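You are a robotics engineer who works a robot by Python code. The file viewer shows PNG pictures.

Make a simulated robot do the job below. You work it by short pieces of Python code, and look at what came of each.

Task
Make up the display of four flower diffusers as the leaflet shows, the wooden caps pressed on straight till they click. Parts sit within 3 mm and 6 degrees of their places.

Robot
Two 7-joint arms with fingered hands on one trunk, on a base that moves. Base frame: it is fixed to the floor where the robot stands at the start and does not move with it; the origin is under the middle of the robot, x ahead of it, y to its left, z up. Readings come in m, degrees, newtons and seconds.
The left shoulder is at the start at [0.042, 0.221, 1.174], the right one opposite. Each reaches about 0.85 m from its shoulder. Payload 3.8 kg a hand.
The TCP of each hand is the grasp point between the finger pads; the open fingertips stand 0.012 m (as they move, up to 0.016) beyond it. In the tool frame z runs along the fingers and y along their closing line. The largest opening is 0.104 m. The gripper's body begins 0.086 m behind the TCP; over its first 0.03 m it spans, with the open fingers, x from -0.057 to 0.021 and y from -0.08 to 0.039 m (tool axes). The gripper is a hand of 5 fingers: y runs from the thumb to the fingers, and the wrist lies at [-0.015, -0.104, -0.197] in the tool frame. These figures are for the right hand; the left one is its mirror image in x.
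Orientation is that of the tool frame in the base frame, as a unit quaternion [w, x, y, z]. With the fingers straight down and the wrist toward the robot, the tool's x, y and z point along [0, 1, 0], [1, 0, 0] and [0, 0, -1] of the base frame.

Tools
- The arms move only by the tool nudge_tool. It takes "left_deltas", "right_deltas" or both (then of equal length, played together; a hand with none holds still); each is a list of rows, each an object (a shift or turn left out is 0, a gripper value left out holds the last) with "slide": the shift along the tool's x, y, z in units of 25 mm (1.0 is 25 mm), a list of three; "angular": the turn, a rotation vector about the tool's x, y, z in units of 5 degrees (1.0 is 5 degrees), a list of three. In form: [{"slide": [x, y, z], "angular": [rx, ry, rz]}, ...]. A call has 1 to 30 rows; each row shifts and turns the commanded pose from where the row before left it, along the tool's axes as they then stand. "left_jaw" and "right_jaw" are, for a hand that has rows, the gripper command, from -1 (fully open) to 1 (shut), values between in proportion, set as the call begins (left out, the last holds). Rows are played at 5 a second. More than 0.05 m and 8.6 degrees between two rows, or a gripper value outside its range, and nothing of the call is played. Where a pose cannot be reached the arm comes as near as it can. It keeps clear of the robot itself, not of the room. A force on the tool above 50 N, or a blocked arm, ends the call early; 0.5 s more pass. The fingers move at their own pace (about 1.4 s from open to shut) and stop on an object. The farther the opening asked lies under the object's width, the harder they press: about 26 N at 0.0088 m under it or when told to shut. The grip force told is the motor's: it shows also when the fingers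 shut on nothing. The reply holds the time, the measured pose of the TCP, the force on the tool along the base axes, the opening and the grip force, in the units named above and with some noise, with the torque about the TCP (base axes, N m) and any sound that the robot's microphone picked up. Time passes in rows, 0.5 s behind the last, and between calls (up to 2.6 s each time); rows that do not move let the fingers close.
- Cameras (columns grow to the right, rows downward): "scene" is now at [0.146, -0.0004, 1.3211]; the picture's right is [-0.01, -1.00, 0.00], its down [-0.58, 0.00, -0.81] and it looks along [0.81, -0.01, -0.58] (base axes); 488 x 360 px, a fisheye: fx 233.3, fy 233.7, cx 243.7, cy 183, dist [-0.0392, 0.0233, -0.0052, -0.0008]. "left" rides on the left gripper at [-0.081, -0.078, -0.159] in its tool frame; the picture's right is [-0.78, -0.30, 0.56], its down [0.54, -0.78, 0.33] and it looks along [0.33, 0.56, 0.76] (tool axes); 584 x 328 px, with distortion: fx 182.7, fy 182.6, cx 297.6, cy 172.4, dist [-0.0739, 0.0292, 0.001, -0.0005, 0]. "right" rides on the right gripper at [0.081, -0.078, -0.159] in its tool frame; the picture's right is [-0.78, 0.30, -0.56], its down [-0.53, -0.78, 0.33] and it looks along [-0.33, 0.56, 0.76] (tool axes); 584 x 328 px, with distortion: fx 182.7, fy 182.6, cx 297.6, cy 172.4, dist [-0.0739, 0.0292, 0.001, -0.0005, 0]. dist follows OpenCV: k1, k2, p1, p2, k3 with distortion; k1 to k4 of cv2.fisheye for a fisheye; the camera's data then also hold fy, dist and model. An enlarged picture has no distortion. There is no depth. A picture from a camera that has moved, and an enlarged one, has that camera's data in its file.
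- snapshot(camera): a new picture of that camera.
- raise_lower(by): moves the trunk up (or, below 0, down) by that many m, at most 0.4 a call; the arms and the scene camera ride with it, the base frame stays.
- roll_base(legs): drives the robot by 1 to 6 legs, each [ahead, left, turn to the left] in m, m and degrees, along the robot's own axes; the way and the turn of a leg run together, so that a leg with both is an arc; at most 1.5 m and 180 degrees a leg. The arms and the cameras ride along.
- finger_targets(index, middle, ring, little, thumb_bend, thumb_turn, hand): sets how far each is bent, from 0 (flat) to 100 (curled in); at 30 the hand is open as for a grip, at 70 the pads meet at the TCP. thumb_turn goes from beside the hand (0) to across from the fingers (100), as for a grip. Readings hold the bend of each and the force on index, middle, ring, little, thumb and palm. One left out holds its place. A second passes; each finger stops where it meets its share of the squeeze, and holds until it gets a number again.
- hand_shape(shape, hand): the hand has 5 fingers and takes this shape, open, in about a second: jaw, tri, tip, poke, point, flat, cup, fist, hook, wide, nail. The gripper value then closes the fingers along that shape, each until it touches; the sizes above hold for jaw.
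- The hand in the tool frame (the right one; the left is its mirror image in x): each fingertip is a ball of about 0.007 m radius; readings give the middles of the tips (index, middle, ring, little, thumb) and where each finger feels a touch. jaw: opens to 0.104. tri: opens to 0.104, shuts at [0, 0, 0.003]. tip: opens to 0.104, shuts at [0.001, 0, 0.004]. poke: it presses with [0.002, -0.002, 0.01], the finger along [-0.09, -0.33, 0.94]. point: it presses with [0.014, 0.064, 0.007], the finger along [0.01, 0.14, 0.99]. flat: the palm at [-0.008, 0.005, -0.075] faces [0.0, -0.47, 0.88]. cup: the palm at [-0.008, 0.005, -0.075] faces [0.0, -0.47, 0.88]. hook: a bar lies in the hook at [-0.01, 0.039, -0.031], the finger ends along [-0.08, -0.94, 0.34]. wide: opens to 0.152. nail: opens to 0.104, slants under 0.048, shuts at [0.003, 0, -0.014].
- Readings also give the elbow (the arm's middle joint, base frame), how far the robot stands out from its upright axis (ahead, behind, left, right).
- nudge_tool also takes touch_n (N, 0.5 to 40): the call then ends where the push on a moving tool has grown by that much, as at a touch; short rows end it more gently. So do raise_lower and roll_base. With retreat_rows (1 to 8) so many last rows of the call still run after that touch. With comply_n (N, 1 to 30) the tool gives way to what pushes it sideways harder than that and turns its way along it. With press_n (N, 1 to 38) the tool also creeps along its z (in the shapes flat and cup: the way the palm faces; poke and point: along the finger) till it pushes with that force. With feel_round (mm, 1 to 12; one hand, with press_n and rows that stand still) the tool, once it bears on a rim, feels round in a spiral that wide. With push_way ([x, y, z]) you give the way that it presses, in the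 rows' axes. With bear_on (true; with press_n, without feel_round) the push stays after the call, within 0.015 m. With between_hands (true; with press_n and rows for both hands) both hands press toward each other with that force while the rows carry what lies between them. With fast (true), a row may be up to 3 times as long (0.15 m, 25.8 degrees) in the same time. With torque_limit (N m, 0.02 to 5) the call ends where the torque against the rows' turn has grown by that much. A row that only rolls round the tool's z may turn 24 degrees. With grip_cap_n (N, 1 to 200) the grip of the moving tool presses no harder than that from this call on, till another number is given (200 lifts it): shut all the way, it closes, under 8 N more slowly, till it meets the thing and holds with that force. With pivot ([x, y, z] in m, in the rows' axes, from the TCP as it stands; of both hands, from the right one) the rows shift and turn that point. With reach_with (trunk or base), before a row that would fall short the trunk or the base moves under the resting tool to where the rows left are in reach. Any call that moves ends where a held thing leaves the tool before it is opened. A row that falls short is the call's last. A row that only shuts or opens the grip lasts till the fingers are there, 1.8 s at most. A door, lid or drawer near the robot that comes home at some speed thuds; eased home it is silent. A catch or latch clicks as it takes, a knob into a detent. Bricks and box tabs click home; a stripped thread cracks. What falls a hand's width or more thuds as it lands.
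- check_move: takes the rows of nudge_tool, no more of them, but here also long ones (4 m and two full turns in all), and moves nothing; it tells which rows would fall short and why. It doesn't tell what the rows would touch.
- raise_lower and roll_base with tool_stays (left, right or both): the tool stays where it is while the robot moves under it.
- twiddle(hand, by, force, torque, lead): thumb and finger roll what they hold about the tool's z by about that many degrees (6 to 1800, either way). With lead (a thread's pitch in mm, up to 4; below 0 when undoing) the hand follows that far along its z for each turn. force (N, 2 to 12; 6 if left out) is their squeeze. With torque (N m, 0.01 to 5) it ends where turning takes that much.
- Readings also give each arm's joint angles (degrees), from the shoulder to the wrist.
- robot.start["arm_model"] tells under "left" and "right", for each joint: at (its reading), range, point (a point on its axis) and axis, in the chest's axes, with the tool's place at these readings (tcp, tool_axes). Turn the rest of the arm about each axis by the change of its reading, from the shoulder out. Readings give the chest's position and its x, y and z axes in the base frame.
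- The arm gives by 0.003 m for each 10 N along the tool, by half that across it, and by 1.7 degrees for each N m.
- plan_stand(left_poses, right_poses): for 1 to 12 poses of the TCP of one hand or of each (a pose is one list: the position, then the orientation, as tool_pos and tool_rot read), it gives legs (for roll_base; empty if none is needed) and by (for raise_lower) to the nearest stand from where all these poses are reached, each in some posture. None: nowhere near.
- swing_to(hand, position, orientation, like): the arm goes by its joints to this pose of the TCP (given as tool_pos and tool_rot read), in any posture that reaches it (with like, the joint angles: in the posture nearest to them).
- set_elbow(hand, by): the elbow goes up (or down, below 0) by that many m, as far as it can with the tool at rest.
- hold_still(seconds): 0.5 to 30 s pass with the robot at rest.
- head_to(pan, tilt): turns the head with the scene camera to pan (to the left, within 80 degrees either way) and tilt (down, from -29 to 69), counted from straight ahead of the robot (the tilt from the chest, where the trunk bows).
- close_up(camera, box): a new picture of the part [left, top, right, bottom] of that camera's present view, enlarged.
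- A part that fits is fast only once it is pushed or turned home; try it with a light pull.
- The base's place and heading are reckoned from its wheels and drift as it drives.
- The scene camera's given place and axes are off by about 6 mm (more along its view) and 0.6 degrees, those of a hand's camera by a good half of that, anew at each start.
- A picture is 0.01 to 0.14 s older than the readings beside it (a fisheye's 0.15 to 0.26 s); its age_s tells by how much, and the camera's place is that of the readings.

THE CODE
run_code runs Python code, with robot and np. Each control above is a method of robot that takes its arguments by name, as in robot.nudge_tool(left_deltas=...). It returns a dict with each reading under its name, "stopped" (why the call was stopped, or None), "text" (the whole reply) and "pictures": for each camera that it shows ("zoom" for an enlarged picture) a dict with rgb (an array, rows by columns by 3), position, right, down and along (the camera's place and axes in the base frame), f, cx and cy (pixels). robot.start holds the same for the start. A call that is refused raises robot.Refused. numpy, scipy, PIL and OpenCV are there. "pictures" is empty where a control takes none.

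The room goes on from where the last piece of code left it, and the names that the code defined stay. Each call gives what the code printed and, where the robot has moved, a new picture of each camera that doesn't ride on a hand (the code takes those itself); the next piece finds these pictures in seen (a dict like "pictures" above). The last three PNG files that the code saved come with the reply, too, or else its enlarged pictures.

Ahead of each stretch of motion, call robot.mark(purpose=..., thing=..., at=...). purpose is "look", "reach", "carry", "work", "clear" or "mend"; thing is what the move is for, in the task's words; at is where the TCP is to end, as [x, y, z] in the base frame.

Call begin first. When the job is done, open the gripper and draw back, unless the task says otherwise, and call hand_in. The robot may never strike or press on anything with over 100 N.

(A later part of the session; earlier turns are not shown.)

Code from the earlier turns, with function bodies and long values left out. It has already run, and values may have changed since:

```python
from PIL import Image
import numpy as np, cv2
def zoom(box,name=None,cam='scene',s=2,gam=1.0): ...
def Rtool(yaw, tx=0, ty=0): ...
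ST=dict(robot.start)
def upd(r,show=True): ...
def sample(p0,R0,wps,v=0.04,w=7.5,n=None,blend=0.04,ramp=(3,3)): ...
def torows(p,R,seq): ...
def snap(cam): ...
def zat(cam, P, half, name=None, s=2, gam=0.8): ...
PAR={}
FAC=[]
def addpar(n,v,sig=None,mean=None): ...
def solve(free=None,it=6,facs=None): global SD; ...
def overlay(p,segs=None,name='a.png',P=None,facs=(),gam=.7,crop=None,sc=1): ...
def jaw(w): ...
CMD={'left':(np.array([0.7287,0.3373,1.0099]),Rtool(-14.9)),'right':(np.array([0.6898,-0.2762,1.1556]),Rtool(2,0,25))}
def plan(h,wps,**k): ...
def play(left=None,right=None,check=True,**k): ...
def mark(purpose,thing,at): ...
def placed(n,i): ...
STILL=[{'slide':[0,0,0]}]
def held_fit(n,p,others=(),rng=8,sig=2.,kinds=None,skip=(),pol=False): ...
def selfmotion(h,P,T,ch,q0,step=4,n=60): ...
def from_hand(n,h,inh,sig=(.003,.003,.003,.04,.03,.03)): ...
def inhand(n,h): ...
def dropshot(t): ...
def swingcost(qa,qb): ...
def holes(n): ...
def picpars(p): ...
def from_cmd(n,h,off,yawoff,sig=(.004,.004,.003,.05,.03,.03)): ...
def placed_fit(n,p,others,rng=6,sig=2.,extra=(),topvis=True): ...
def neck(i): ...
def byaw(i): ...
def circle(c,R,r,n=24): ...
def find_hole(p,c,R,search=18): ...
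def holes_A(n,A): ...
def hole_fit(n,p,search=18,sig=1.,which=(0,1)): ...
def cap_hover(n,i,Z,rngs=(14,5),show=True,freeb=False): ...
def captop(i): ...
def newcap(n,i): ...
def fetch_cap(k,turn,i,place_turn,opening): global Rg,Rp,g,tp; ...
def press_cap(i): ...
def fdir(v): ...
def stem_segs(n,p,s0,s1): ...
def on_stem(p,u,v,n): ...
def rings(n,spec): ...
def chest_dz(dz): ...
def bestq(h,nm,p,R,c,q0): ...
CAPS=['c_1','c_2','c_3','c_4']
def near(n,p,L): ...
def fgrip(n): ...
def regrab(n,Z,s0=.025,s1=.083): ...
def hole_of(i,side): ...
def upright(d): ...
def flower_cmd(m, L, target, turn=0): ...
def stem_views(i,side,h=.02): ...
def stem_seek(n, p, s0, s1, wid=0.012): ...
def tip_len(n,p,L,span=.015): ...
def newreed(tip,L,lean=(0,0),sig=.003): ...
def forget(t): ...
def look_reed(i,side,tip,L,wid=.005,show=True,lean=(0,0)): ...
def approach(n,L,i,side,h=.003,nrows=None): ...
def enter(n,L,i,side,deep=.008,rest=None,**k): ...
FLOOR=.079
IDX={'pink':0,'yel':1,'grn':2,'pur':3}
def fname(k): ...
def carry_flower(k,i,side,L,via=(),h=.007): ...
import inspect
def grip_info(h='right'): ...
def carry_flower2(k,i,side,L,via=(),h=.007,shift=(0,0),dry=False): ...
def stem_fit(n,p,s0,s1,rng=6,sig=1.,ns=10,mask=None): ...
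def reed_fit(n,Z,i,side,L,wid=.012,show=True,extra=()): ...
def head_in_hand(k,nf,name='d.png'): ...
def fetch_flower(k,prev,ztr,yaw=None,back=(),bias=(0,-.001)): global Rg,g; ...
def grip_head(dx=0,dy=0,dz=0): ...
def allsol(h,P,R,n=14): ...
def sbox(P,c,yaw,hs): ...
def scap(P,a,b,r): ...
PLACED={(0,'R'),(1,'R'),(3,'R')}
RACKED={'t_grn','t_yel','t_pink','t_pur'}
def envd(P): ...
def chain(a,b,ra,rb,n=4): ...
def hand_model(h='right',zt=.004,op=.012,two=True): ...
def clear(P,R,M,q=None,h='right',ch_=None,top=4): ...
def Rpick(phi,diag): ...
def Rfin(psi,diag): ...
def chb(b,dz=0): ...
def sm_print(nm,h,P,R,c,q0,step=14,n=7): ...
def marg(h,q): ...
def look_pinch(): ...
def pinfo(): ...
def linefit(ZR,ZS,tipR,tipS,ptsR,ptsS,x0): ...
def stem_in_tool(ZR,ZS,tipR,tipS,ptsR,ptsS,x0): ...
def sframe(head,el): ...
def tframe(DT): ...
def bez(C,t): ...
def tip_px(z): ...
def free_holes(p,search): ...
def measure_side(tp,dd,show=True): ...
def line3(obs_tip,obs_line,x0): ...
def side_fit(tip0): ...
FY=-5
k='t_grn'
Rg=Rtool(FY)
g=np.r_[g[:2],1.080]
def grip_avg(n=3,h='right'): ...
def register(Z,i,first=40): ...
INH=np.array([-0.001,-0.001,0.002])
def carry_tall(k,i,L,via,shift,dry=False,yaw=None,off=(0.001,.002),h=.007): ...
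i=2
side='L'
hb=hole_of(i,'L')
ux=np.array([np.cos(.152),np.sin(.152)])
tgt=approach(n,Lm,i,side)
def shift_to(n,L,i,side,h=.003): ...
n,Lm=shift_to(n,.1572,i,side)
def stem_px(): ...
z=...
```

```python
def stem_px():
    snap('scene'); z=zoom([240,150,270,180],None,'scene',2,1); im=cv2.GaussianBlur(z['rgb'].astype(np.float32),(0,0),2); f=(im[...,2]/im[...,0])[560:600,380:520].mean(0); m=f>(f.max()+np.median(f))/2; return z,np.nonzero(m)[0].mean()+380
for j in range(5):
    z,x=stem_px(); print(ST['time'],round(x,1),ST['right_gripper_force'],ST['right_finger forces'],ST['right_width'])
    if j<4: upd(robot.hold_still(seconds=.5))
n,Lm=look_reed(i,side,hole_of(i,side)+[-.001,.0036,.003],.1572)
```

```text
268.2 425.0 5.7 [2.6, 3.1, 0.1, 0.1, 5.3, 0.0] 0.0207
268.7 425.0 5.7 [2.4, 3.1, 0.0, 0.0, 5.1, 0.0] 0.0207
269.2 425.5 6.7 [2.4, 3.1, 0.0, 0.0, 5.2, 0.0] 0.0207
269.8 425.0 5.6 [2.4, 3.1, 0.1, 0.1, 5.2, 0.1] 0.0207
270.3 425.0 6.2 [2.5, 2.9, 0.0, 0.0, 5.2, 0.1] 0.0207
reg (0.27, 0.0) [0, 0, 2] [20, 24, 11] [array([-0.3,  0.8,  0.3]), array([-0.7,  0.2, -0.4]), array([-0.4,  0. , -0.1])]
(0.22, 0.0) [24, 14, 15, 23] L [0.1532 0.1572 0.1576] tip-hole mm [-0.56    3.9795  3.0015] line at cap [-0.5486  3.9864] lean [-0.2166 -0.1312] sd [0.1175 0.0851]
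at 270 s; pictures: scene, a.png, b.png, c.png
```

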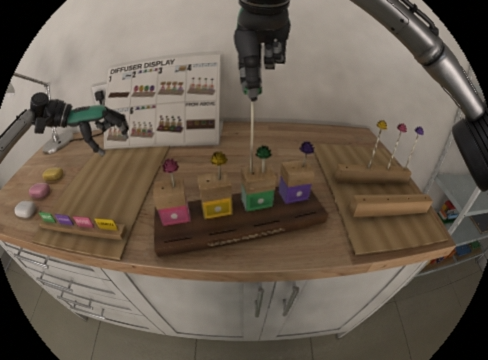

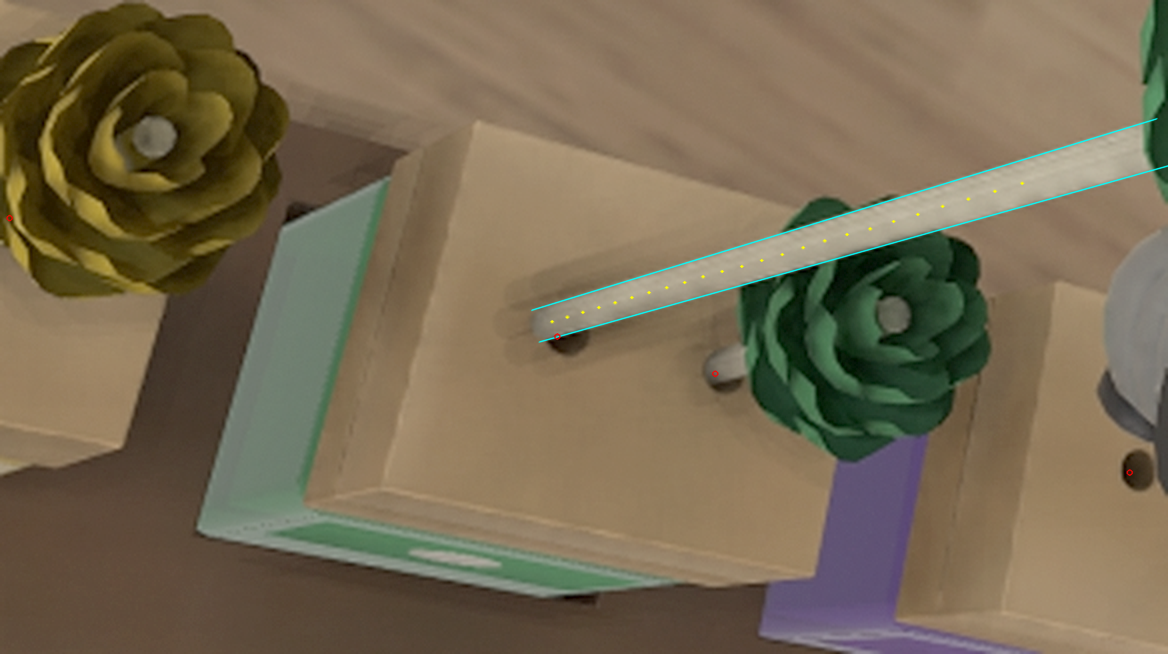

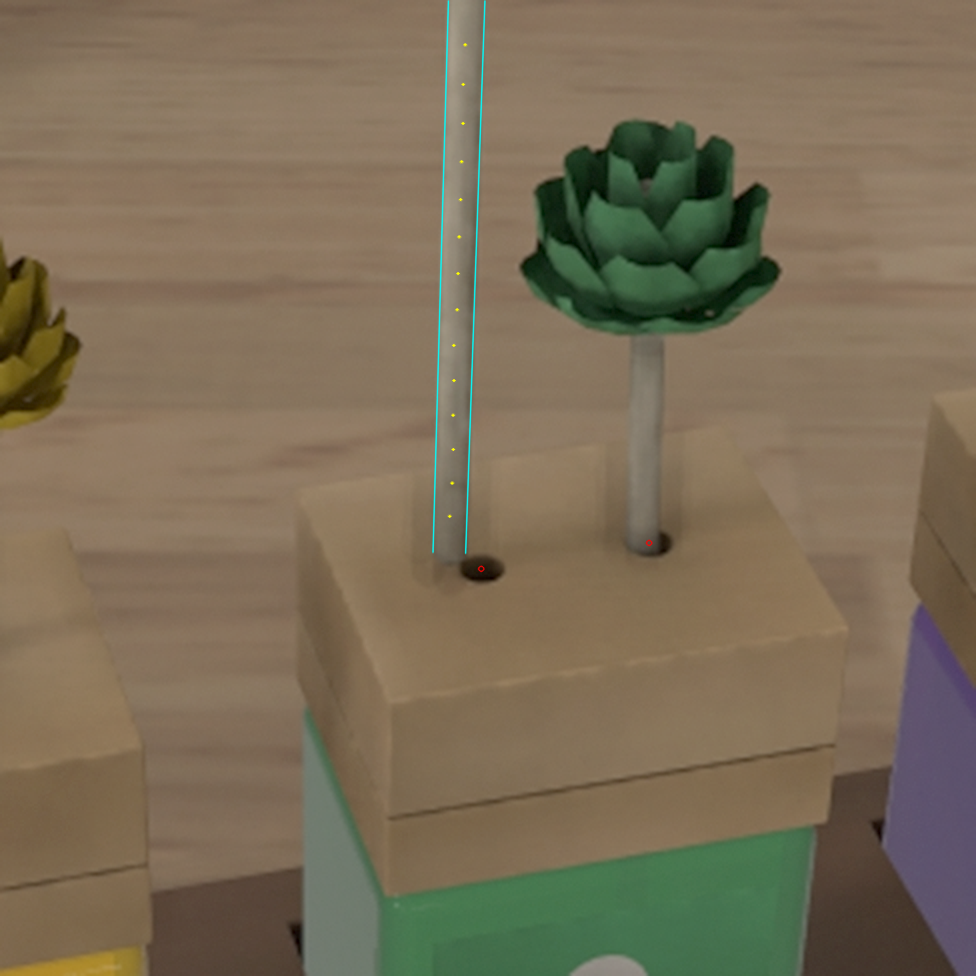

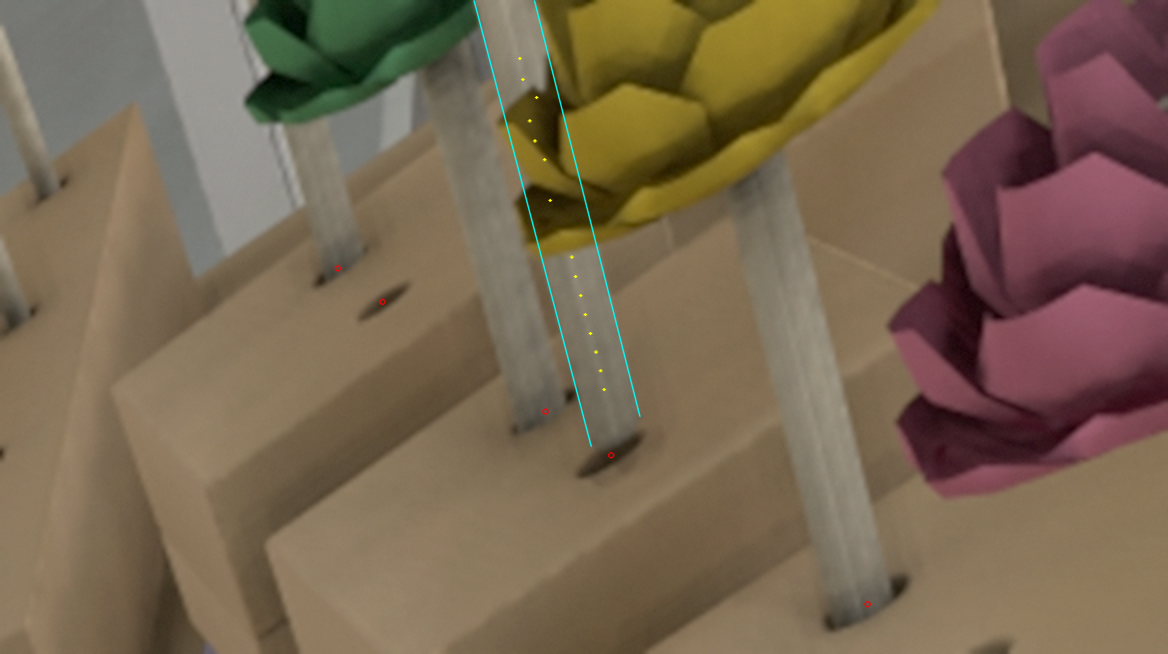

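```python
def register(Z,i,first=40):
    shots=list({picpars(p)[1] for p in Z})
    for search in(first,10):
        F=[free_holes(p,search) for p in Z]; solve(free=shots,it=4)
    for rng in(16,8,4):
        F2=[[held_fit(CAPS[i],p,near(CAPS[i],p,CAPS),rng=rng if p['cam']=='right' else min(rng,8),sig=2.5,kinds=(1,))] for p in Z]; q=solve(free=shots,it=4)
    print('reg',q,[sum(len(f['uv']) for f in ff if f) for ff in F],[sum(len(f['uv']) for f in ff if f) for ff in F2],[np.round(PAR[s][3:]*1000,1) for s in shots])
    return shots
def shift_to(n,L,i,side,h=.003):
    v=PAR[n]; tip=v[:3]-fdir(v)*L; tgt=hole_of(i,side)+[0,0,h]; p0,R0_=CMD['right']; d=tgt-tip
    play(right=plan('right',[(p0+d,R0_)],n=int(np.clip(np.ceil(np.linalg.norm(d)/.003)+1,2,6)),ramp=(2,2))+STILL*4,check=False); grip_info()
    return look_reed(i,side,tgt,L,lean=v[3:])
n,Lm=shift_to(n,.1572,i,side)
```

```text
t 271.7 stopped: None | right [0.688  0.0028 1.1677] [-2.54  0.46 -5.04] F [0.1, 1.1, -0.5] T [0.0, 0.0, 0.0] w 0.0207 g 6.0 ff [2.5, 3.1, 0.0, 0.1, 5.3, 0.1] q [ 115   21  -68   90   69 -105   60] elbow [ 0.46 -0.25  1.21] chest z 1.1307
   left_mean force : [0.35, 0.08, -0.2]
   right_mean force : [0.06, 0.16, -0.05]
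   right_touch : [[0.0076, 0.0116, 0.0041], [-0.0078, 0.0129, 0.0041], None, None, [-0.0017, -0.0144, 0.0033]]
   cmd [0.6878 0.0036 1.1685] [-2.8   0.36 -5.01]
  finger 0 tip [ 8.7 15.6  3.6] touch [ 7.6 11.6  4.1] elev deg 6.9
  finger 1 tip [-9.3 17.3  3.5] touch [-7.8 12.9  4.1] elev deg 7.4
  finger 4 tip [ -0.1 -20.    3.5] touch [ -1.7 -14.4   3.3] elev deg -2.0
  centre mm [-1.1291  0.0591] r 14.470330551910404
reg (0.37, 0.0) [1, 1, 2] [23, 22, 10] [array([-0.7,  0.7, -1.2]), array([-0.6,  0.4, -0.5]), array([-0.4,  0.1, -0.1])]
(0.34, 0.007) [24, 14, 14, 23] L [0.1546 0.1574 0.1576] tip-hole mm [-0.5888 -0.4735  2.801 ] line at cap [-0.5739 -0.4676] lean [-0.3053 -0.1202] sd [0.1195 0.087 ]
at 272 s; pictures: scene, a.png, b.png, c.png
```

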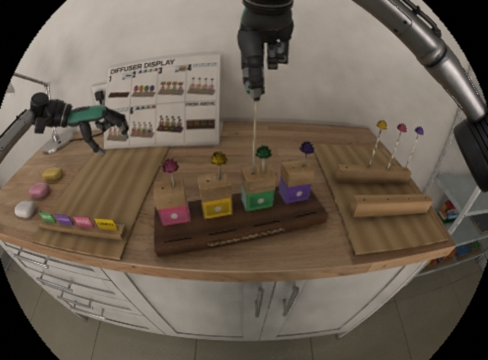

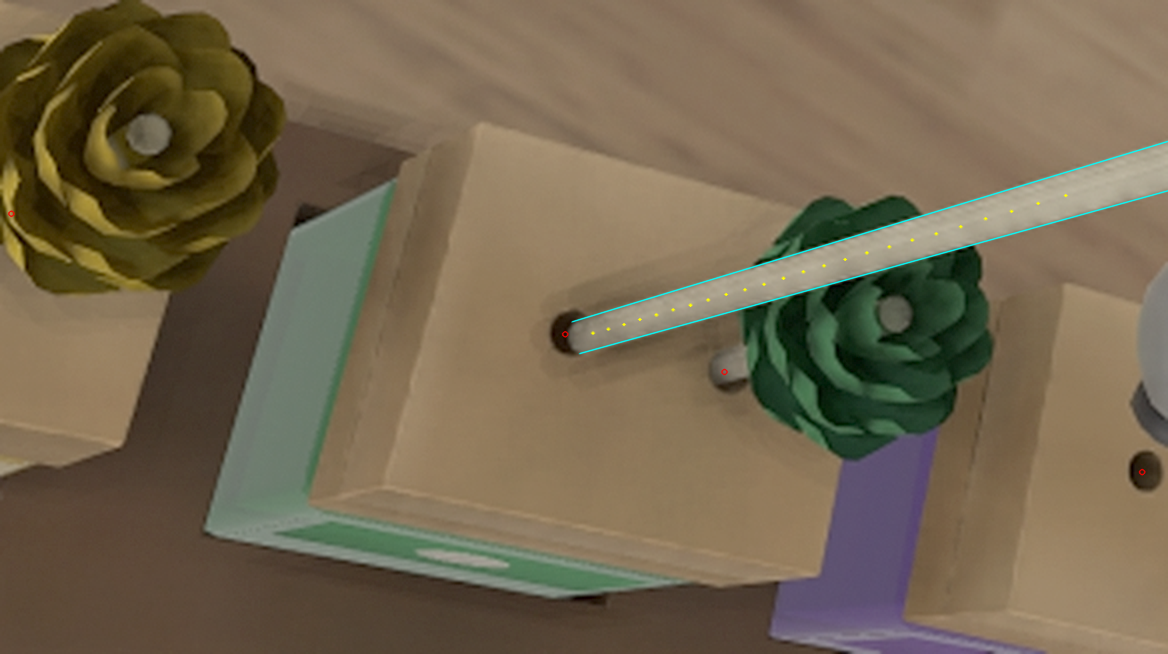

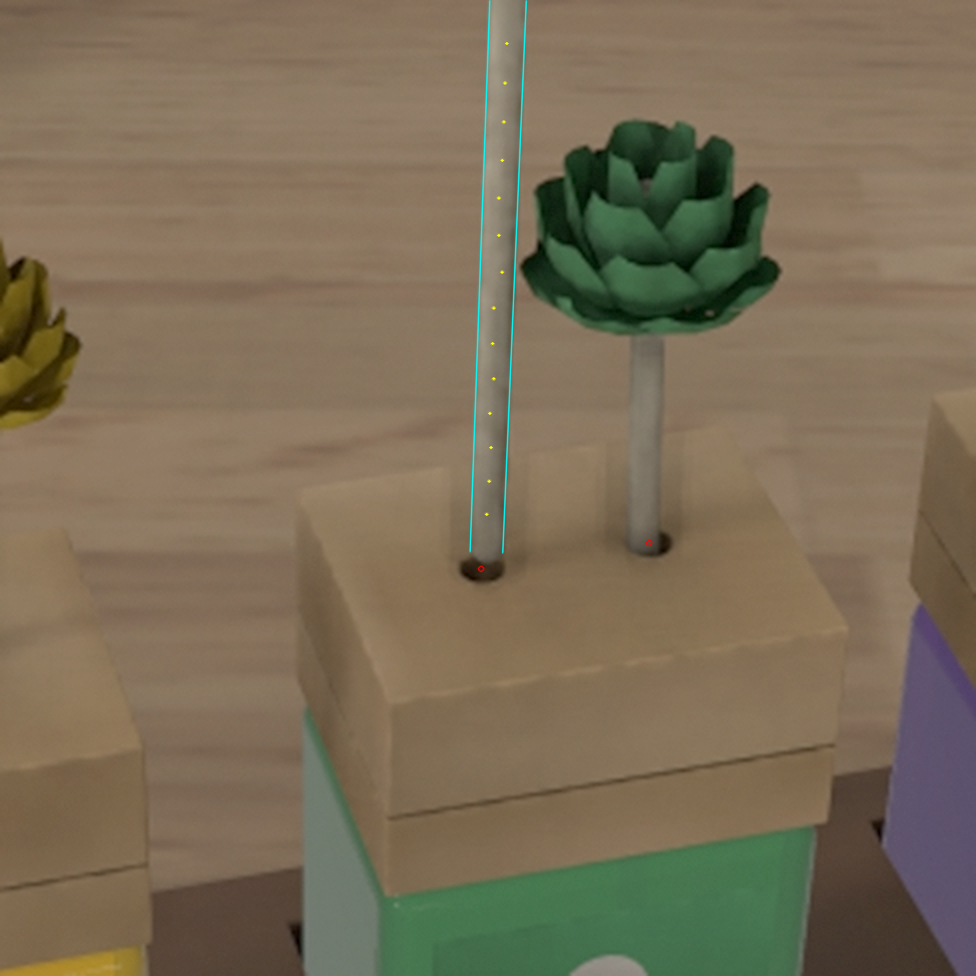

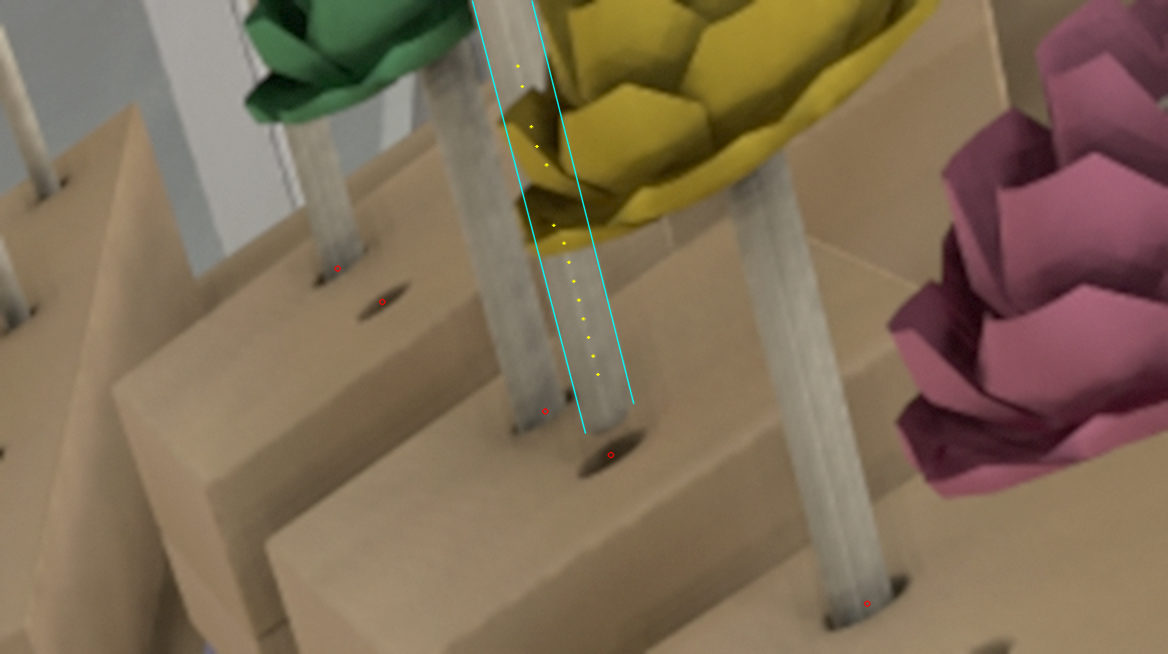

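```python
def lean_of(j,s,cams=('scene','left','right'),name=None,show=False):
    h_=hole_of(j,s); Lt=.0443 if s=='R' else .0803; nm='f_p%d%s'%(j,s); FAC[:]=[f for f in FAC if nm not in f['pars']]
    addpar(nm,list(h_+[0,0,Lt])+[0,0],[.003,.003,1e-6,.06,.06]); Z=[]
    for cam in cams:
        try: Z.append(zat(cam,h_+[0,0,Lt*.4],.03 if s=='R' else .045))
        except Exception as e: pass
    shots=list({picpars(p)[1] for p in Z})
    for rng in(22,10,5):
        F=[stem_fit(nm,p,.022,Lt-.002,rng=rng,ns=10,sig=1.5) for p in Z]; solve(free=[nm])
    v=PAR[nm]; d=fdir(v); print(j,s,[(p['cam'],0 if f is None else len(f['uv'])) for p,f in zip(Z,F)],'lean',np.round(np.degrees(v[3:]),1),'sd',np.round(np.degrees(SD[nm][3:]),1),'at cap',np.round((v[:3]-d*Lt-h_)[:2]*1000,1),'head',np.round((v[:3]-h_)[:2]*1000,1),'tip',np.round((v[:3]-d*(Lt+.079)-h_)[:2]*1000,1))
    ims=[overlay(p,list(stem_segs(nm,p,0,Lt)(PAR)),None,facs=[f],P=[h_]) for p,f in zip(Z,F)]
    FAC[:]=[f for f in FAC if nm not in f['pars']]
    return [cv2.resize(im[im.shape[0]//2-300:im.shape[0]//2+300,im.shape[1]//2-200:im.shape[1]//2+200],(267,400),interpolation=cv2.INTER_AREA) for im in ims]
IM=[lean_of(j,'R',cams=('scene','left')) for j in range(4)]
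Image.fromarray(np.vstack([np.hstack([im[0] for im in IM]),np.hstack([im[1] for im in IM])])).save('a.png')
```

```text
0 R [('scene', 10), ('left', 0)] lean [ 0.3 -1.2] sd [3.3 1. ] at cap [ 0.2 -0.9] head [ 0.5 -1.8] tip [-0.2  0.7]
1 R [('scene', 10), ('left', 10)] lean [ 0.6 -1. ] sd [0.3 0.5] at cap [ 0.3 -0.7] head [ 0.8 -1.5] tip [-0.5  0.7]
2 R [('scene', 10), ('left', 10)] lean [-0.5  2.1] sd [0.4 0.6] at cap [0.4 0.8] head [0.1 2.4] tip [ 1.1 -2. ]
3 R [('scene', 10), ('left', 10)] lean [-1.5 -0.7] sd [0.5 0.6] at cap [-0.6 -0.7] head [-1.8 -1.3] tip [1.4 0.2]
at 272 s; pictures: a.png
```

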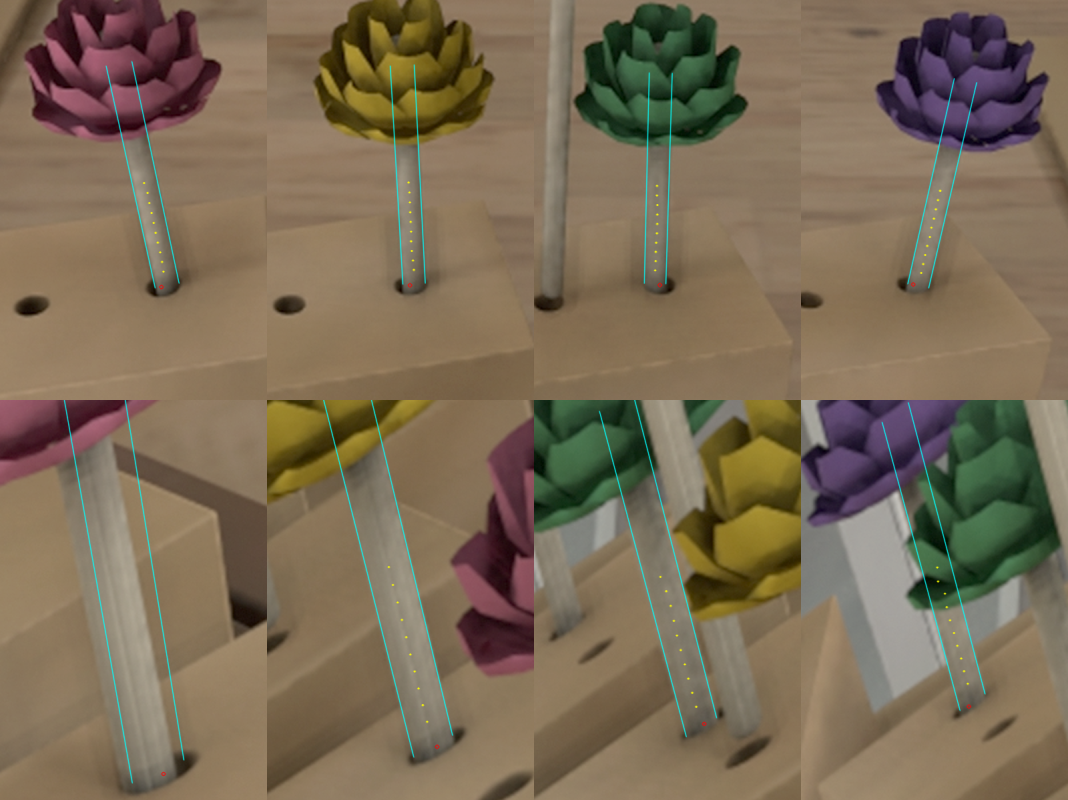

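```python
r,z0=enter(n,Lm,i,side,rest=FLOOR); grip_info(); dropshot(271.7)
```

```text
t 277.2 stopped: stopped in row 25 (right hand): the force on the tool changed by as much as was asked; the commanded pose now lies on the row's line, as far along as the tool got | right [0.6908 0.0016 1.0857] [-2.54  0.46 -5.04] F [0.0, -0.3, 0.9] T [-0.02, 0.03, -0.01] w 0.0207 g 6.1 ff [2.5, 3.1, 0.0, 0.0, 5.5, 0.1] q [ 107   25  -72   99   64 -100   66] elbow [ 0.46 -0.27  1.17] chest z 1.1302
   right_touch : [[0.0068, 0.0126, 0.0029], [-0.0076, 0.0129, 0.0034], None, None, [-0.0014, -0.0141, 0.0039]]
   stopped in row 25 (right hand) : the force on the tool changed by as much as was asked; the commanded pose now lies on the row's line, as far along as the tool got
   cmd [0.6899 0.0033 1.0861] [-2.78  0.36 -5.02]
depth below cap top mm 79.61299599453287
  finger 0 tip [ 8.7 15.6  3.6] touch [ 6.8 12.6  2.9] elev deg -11.2
  finger 1 tip [-9.3 17.3  3.5] touch [-7.6 12.9  3.4] elev deg -1.2
  finger 4 tip [ -0.1 -20.    3.5] touch [ -1.4 -14.1   3.9] elev deg 3.8
  centre mm [-0.6598  0.2818] r 14.400872385387219
at 277 s; pictures: scene
```

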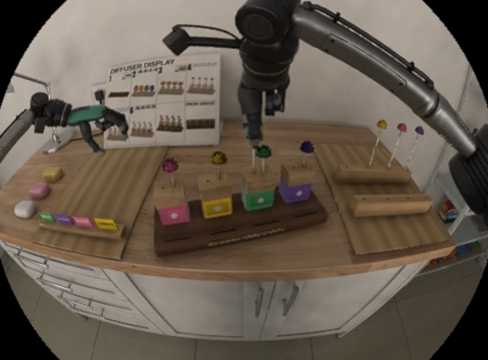

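```python
PLACED.add((2,'L'))
def fetch_tall(k,prev,ztr=1.138,yaw=None,dx=.0008):
    global g,Rg
    n='f_'+k; i=IDX[k[2:]]; Rg=Rtool(FY if yaw is None else yaw); g=PAR[n][:3]-Rg@np.array([dx,0,.0005])
    p0,R0_=CMD['right']
    seq=sample(p0,R0_,[(np.r_[p0[:2],ztr],R0_,.022),(np.r_[g[:2],ztr],Rg,.025),(g,Rg)],v=.038,ramp=(3,4))
    M=hand_model(op=.044,two=False); print([clear(P,R,M,top=1)[0] for P,R in seq][1:-1])
    rows=STILL*2+torows(p0,R0_,seq)+STILL*2
    c=robot.check_move(right_deltas=rows); assert 'every row' in c['text'],c['text']
    mark('clear',fname(prev),[p0[0],p0[1],ztr]); mark('reach',fname(k),g)
    play(right=rows,right_jaw=jaw(.042),check=False); RACKED.discard(k)
    head_in_hand(k,n)
    return n,i,'L',.1572
prev=k; k='t_yel'
n,i,side,L=fetch_tall(k,prev)
```

```text
[(20, 'thumb', 'fl2L'), (36, 'thumb', 'fl2L'), (57, 'thumb', 'fl2L'), (64, 'thumb', 'fl3R'), (68, 'thumb', 'fl3R'), (85, 'thumb', 'fl3R'), (91, 'fingers', 't_yel'), (63, 'fingers', 't_yel'), (42, 'fingers', 't_yel'), (33, 'fingers', 't_yel'), (14, 'index', 't_yel'), (6, 'index', 't_yel')]
t 282.0 stopped: None | right [ 0.7565 -0.3187  1.079 ] [-0.24 -0.09 -4.78] F [-0.2, 0.2, -1.2] T [0.01, 0.0, 0.03] w 0.0415 g 0.0 ff [0.1, 0.0, 0.0, 0.1, 0.1, 0.1] q [100  55 -64  81  72 -82  21] elbow [ 0.36 -0.39  1.13] chest z 1.13
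   left_mean force : [-0.16, -0.15, -0.03]
   right_mean force : [0.42, 0.14, -0.57]
   cmd [ 0.757  -0.3193  1.0795] [ 0.  0. -5.]
head in tool mm [ 1.0555 -0.4256 -3.5022] world [ 0.7562 -0.3172]
at 282 s; pictures: scene, d.png
```

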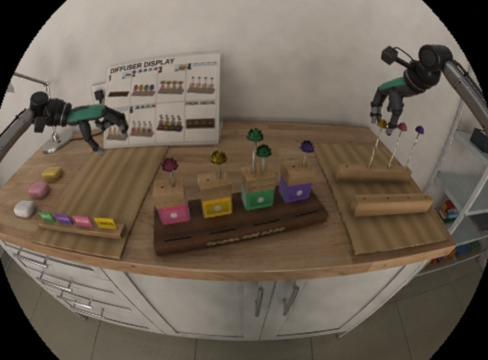

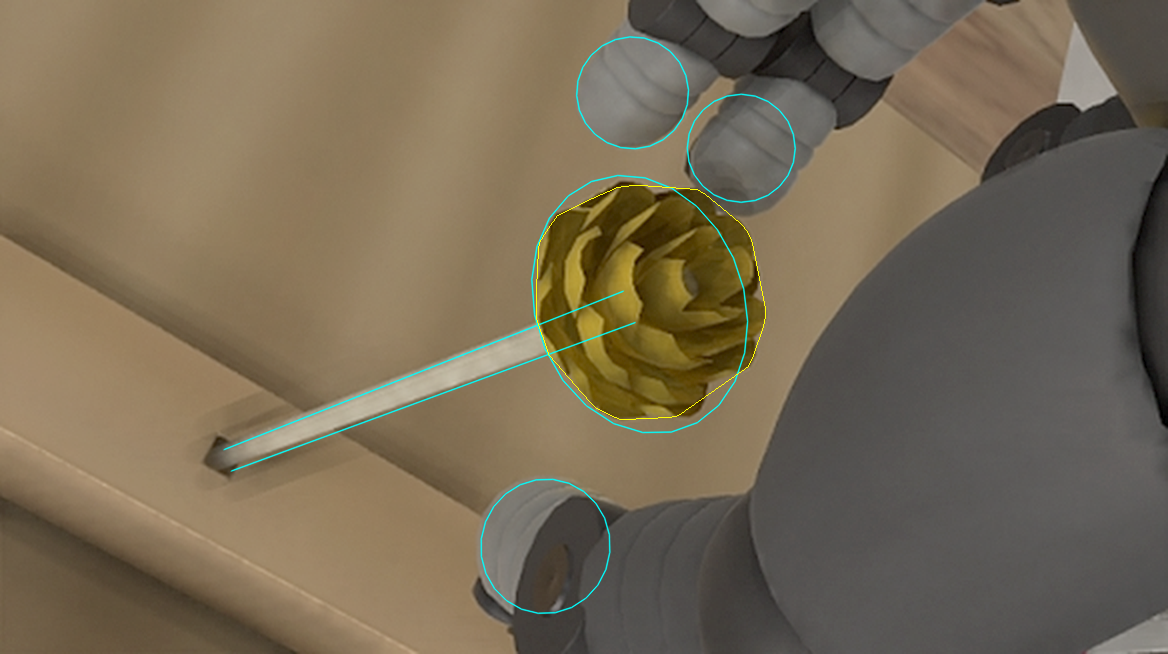

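```python
def grip_tall(dx=0,dy=0):
    r=play(right=[{'slide':[dx/.025,dy/.025,0]}]+STILL*5,right_jaw=jaw(.0185),check=False); return grip_info()
grip_tall(-.0017)
```

```text
t 283.5 stopped: None | right [ 0.7565 -0.3201  1.0792] [-0.16 -0.01 -4.78] F [-0.5, 0.5, -0.2] T [-0.01, -0.02, 0.01] w 0.0237 g 4.0 ff [2.7, 1.4, 0.1, 0.0, 3.8, 0.1] q [100  56 -64  81  72 -81  21] elbow [ 0.36 -0.39  1.13] chest z 1.13
   left_mean force : [0.11, -0.27, 0.18]
   right_mean force : [-0.03, 0.08, 0.02]
   right_touch : [[0.0072, 0.0127, 0.0033], [-0.0073, 0.0127, 0.0035], None, None, [-0.0002, -0.0144, 0.0036]]
   cmd [ 0.7568 -0.321   1.0795] [ 0.  0. -5.]
  finger 0 tip [ 9.7 18.3  4.1] touch [ 7.2 12.7  3.3] elev deg -7.4
  finger 1 tip [-8.8 19.6  3.3] touch [-7.3 12.7  3.5] elev deg 1.6
  finger 4 tip [ -0.6 -19.6   2.3] touch [ -0.2 -14.4   3.6] elev deg 14.0
  centre mm [-0.05    0.1194] r 14.520147499916916
at 284 s; pictures: scene
```

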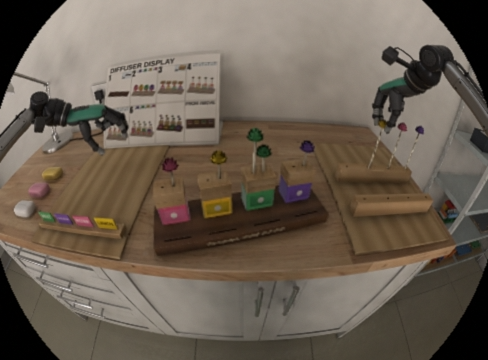

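```python
def settle_check():
    upd(robot.hold_still(seconds=.5)); c=grip_info(); ff=ST['right_finger forces']; T=np.array(ST['right_fingertips']); print(ff,ST['right_width'])
    assert min(ff[0],ff[1],ff[4])>1.2 and abs(T[0,1]-T[1,1])<.0028
settle_check()
src=inspect.getsource(carry_tall).replace("+STILL*2","+STILL*4"); exec(src)
hb=hole_of(i,'L')
n,Lm=carry_tall(k,i,L,[hb[:2]+ux*.058+[0,.004]],(-.0005,.003),off=(0,-.001))
```

```text
finger 0 tip [ 9.7 18.3  4.1] touch [ 6.8 12.7  3.3] elev deg -7.2
  finger 1 tip [-8.8 19.6  3.3] touch [-6.6 12.5  4.3] elev deg 7.7
  finger 4 tip [ -0.6 -19.6   2.3] touch [ -0.7 -13.2   2.9] elev deg 5.4
  centre mm [0.2798 0.5522] r 13.787037153050605
[2.7, 1.2, 0.1, 0.1, 3.8, 0.0] 0.0237
Traceback (most recent call last):
  File "code153", line 4, in <module>
    settle_check()
    ~~~~~~~~~~~~^^
  File "code153", line 3, in settle_check
    assert min(ff[0],ff[1],ff[4])>1.2 and abs(T[0,1]-T[1,1])<.0028
           ^^^^^^^^^^^^^^^^^^^^^^^^^^^^^^^^^^^^^^^^^^^^^^^^^^^^^^^
AssertionError
at 284 s; pictures: scene
```

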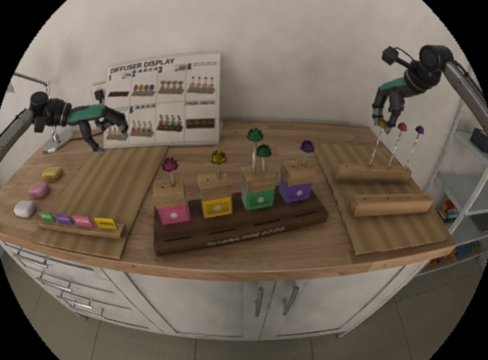

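```python
def carry_tall(k,i,L,via,shift,dry=False,yaw=None,off=(0.001,.002),h=.007):
    side='L'; p0,R0_=CMD['right']; Rp=Rtool(FY if yaw is None else yaw); tip=hole_of(i,side)+np.r_[off,h]; tp=tip-Rp@(INH+[0,0,L]); zc=tp[2]+.008
    s=np.r_[shift,0]; seq=[(p0+s*f+[0,0,z],R0_) for f,z in((.7,.002),(1,.007),(1,.016),(1,.028))]; p1=seq[-1][0]
    seq+=sample(p1,R0_,[(np.r_[p1[:2],zc],R0_,.04)]+[(np.r_[v,zc],Rp,.04) for v in via]+[(tp,Rp)],v=.03,ramp=(2,4))
    rows=torows(p0,R0_,seq); rows=rows+STILL*min(4,30-len(rows))
    c=robot.check_move(right_deltas=rows); assert 'every row' in c['text'],c['text']
    Mst={'stem':chain(INH+[0,0,.03],INH+[0,0,L],.002,.002,14)}
    print(len(rows),[clear(P,R,Mst,top=1)[0][::2] for P,R in seq[5:]])
    if dry: return
    mark('carry',fname(k),tp-[0,0,h+FLOOR])
    r=play(right=rows,check=False); assert not r['stopped']; grip_info()
    return look_reed(i,side,tip,L,wid=.010)
hb=hole_of(i,'L')
n,Lm=carry_tall(k,i,L,[hb[:2]+ux*.058+[0,.004]],(-.0005,.003),off=(0,-.001))
```

```text
28 [(35, 'track'), (59, 'track'), (65, 'track'), (65, 'track'), (66, 'track'), (75, 'track'), (51, 'bot3'), (26, 'bot3'), (19, 'bot3'), (21, 'bot3'), (25, 'bot3'), (25, 'bot2'), (28, 'bot2'), (33, 'bot2'), (32, 'bot1'), (21, 'bot1'), (8, 'bot1'), (4, 'fl1R'), (2, 'fl1R')]
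t 289.7 stopped: None | right [0.6753 0.0864 1.1709] [ 0.17 -0.15 -4.94] F [0.0, 0.0, -0.7] T [-0.04, 0.01, -0.02] w 0.022 g 3.9 ff [2.3, 1.5, 0.0, 0.0, 3.7, 0.0] q [123  11 -76  84  76 -99  69] elbow [ 0.46 -0.2   1.25] chest z 1.1303
   left_mean force : [0.13, 0.23, 0.3]
   right_mean force : [-0.03, 0.02, -0.27]
   right_touch : [[0.0069, 0.0132, 0.0033], [-0.0069, 0.0137, 0.0039], None, None, [-0.0004, -0.0134, 0.0045]]
   cmd [0.6759 0.0864 1.1727] [ 0.  0. -5.]
  finger 0 tip [ 8.  16.9  4.4] touch [ 6.9 13.2  3.3] elev deg -15.9
  finger 1 tip [-9.3 18.1  3.5] touch [-6.9 13.7  3.9] elev deg 4.6
  finger 4 tip [ -0.6 -19.6   2.3] touch [ -0.4 -13.4   4.5] elev deg 19.5
  centre mm [-0.4541  0.9165] r 14.31664394627552
reg (0.29, 0.0) [0, 1, 2] [24, 21, 9] [array([-0.7,  0.4, -0.3]), array([-0.3,  0. , -0.3]), array([ 0.2, -0. ,  0.7])]
(0.35, 0.0) [24, 12, 13, 23] L [0.1528 0.1572 0.157 ] tip-hole mm [0.6321 6.5026 7.3267] line at cap [0.6523 6.7964] lean [-0.1585 -2.2976] sd [0.1048 0.0697]
at 290 s; pictures: scene, a.png, b.png, c.png
```

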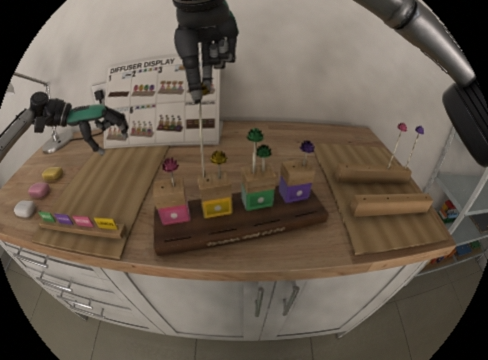

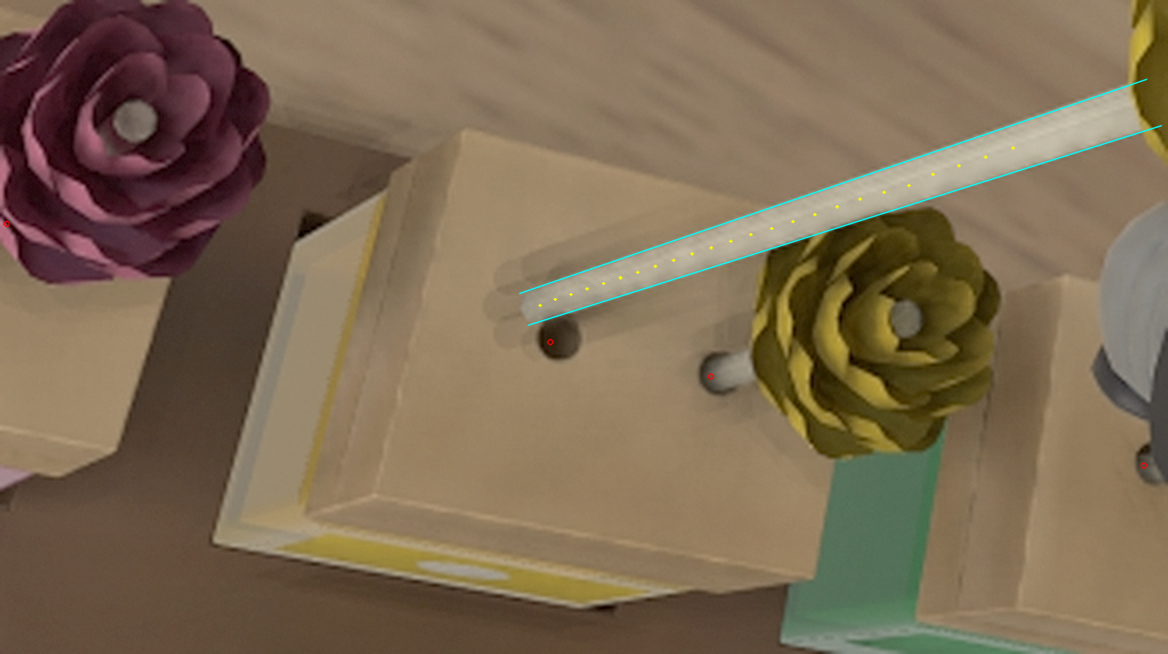

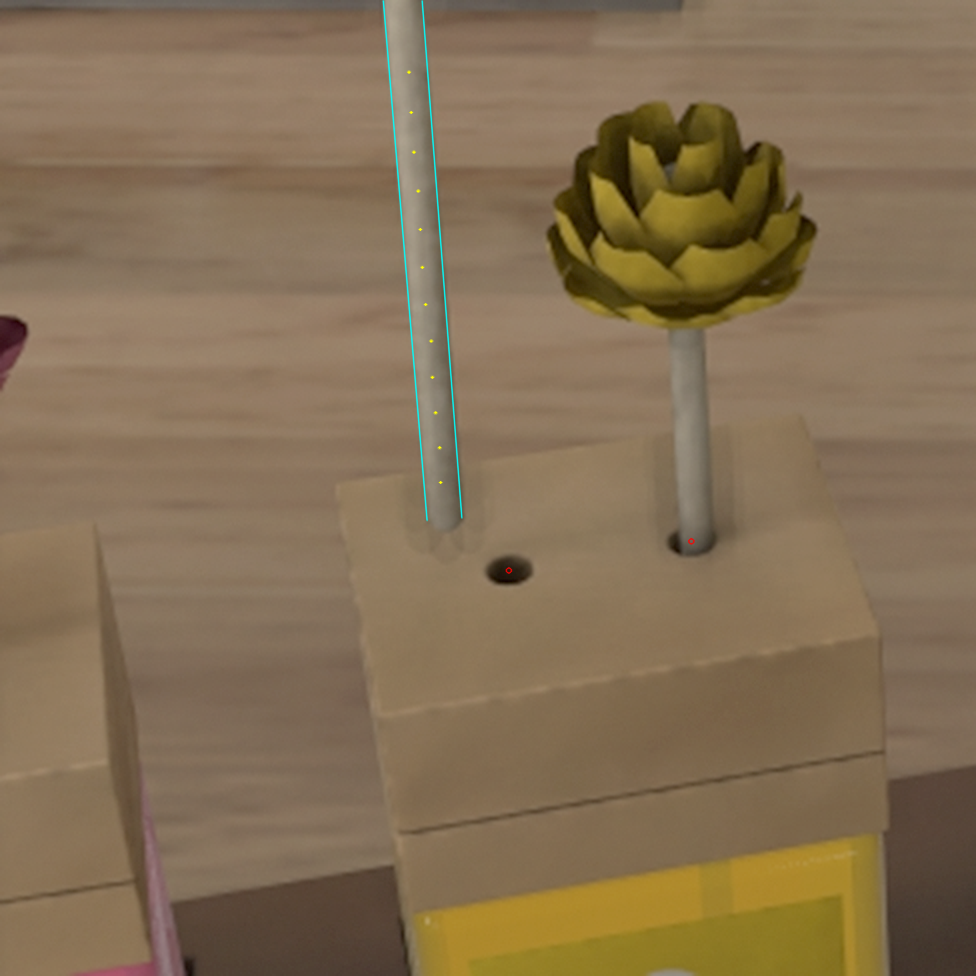

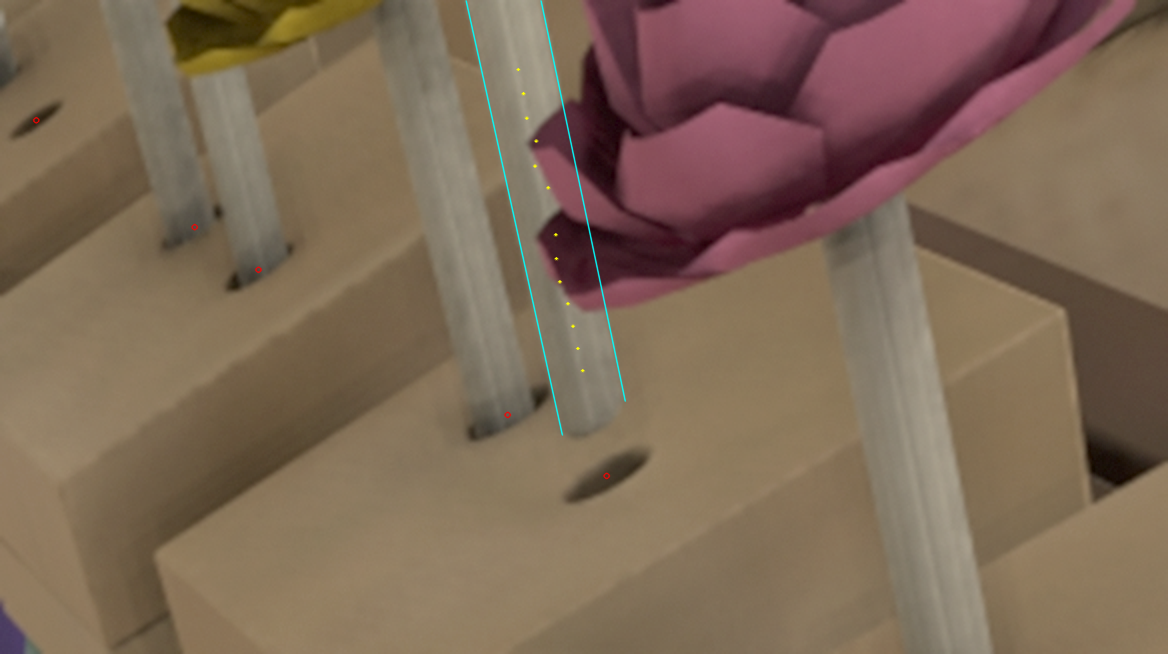

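```python
def approach(n,L,i,side,h=.003,nrows=None):
    tgt=hole_of(i,side)+[0,0,h]; P,R=flower_cmd(n,L,tgt); p0,R0_=CMD['right']
    play(right=plan('right',[(P,R)],n=nrows or 4,ramp=(2,2))+STILL*5,check=False); return tgt
tgt=approach(n,Lm,i,side); grip_info()
n,Lm=look_reed(i,side,tgt,Lm)
```

```text
t 291.6 stopped: None | right [0.6763 0.0869 1.1669] [-2.19 -0.01 -4.94] F [0.4, 0.4, 0.2] T [-0.01, 0.02, -0.03] w 0.022 g 4.6 ff [2.5, 1.5, 0.0, 0.0, 3.7, 0.0] q [ 124   10  -77   83   75 -100   68] elbow [ 0.46 -0.2   1.25] chest z 1.1303
   left_mean force : [-0.32, 0.03, -0.36]
   right_mean force : [0.1, -0.1, -0.04]
   right_touch : [[0.006, 0.0124, 0.0033], [-0.0071, 0.0121, 0.0043], None, None, [-0.0002, -0.0138, 0.0043]]
   cmd [0.6757 0.0862 1.1685] [-2.3  -0.04 -5.  ]
  finger 0 tip [ 8.  16.9  4.4] touch [ 6.  12.4  3.3] elev deg -12.6
  finger 1 tip [-9.3 18.1  3.5] touch [-7.1 12.1  4.3] elev deg 7.1
  finger 4 tip [ -0.6 -19.6   2.3] touch [ -0.2 -13.8   4.3] elev deg 19.0
  centre mm [-0.2706  0.0503] r 13.85047882989036
reg (0.45, 0.0) [1, 0, 2] [25, 22, 10] [array([-0.3,  0. , -0.2]), array([-1.7,  1.2, -0.6]), array([-0.8,  1.1, -0.4])]
(0.45, 0.0) [24, 13, 14, 23] L [0.154  0.1568 0.1574] tip-hole mm [-0.0362 -0.2811  3.2002] line at cap [-0.0372 -0.2858] lean [0.0184 0.0831] sd [0.1027 0.0697]
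at 292 s; pictures: scene, a.png, b.png, c.png
```

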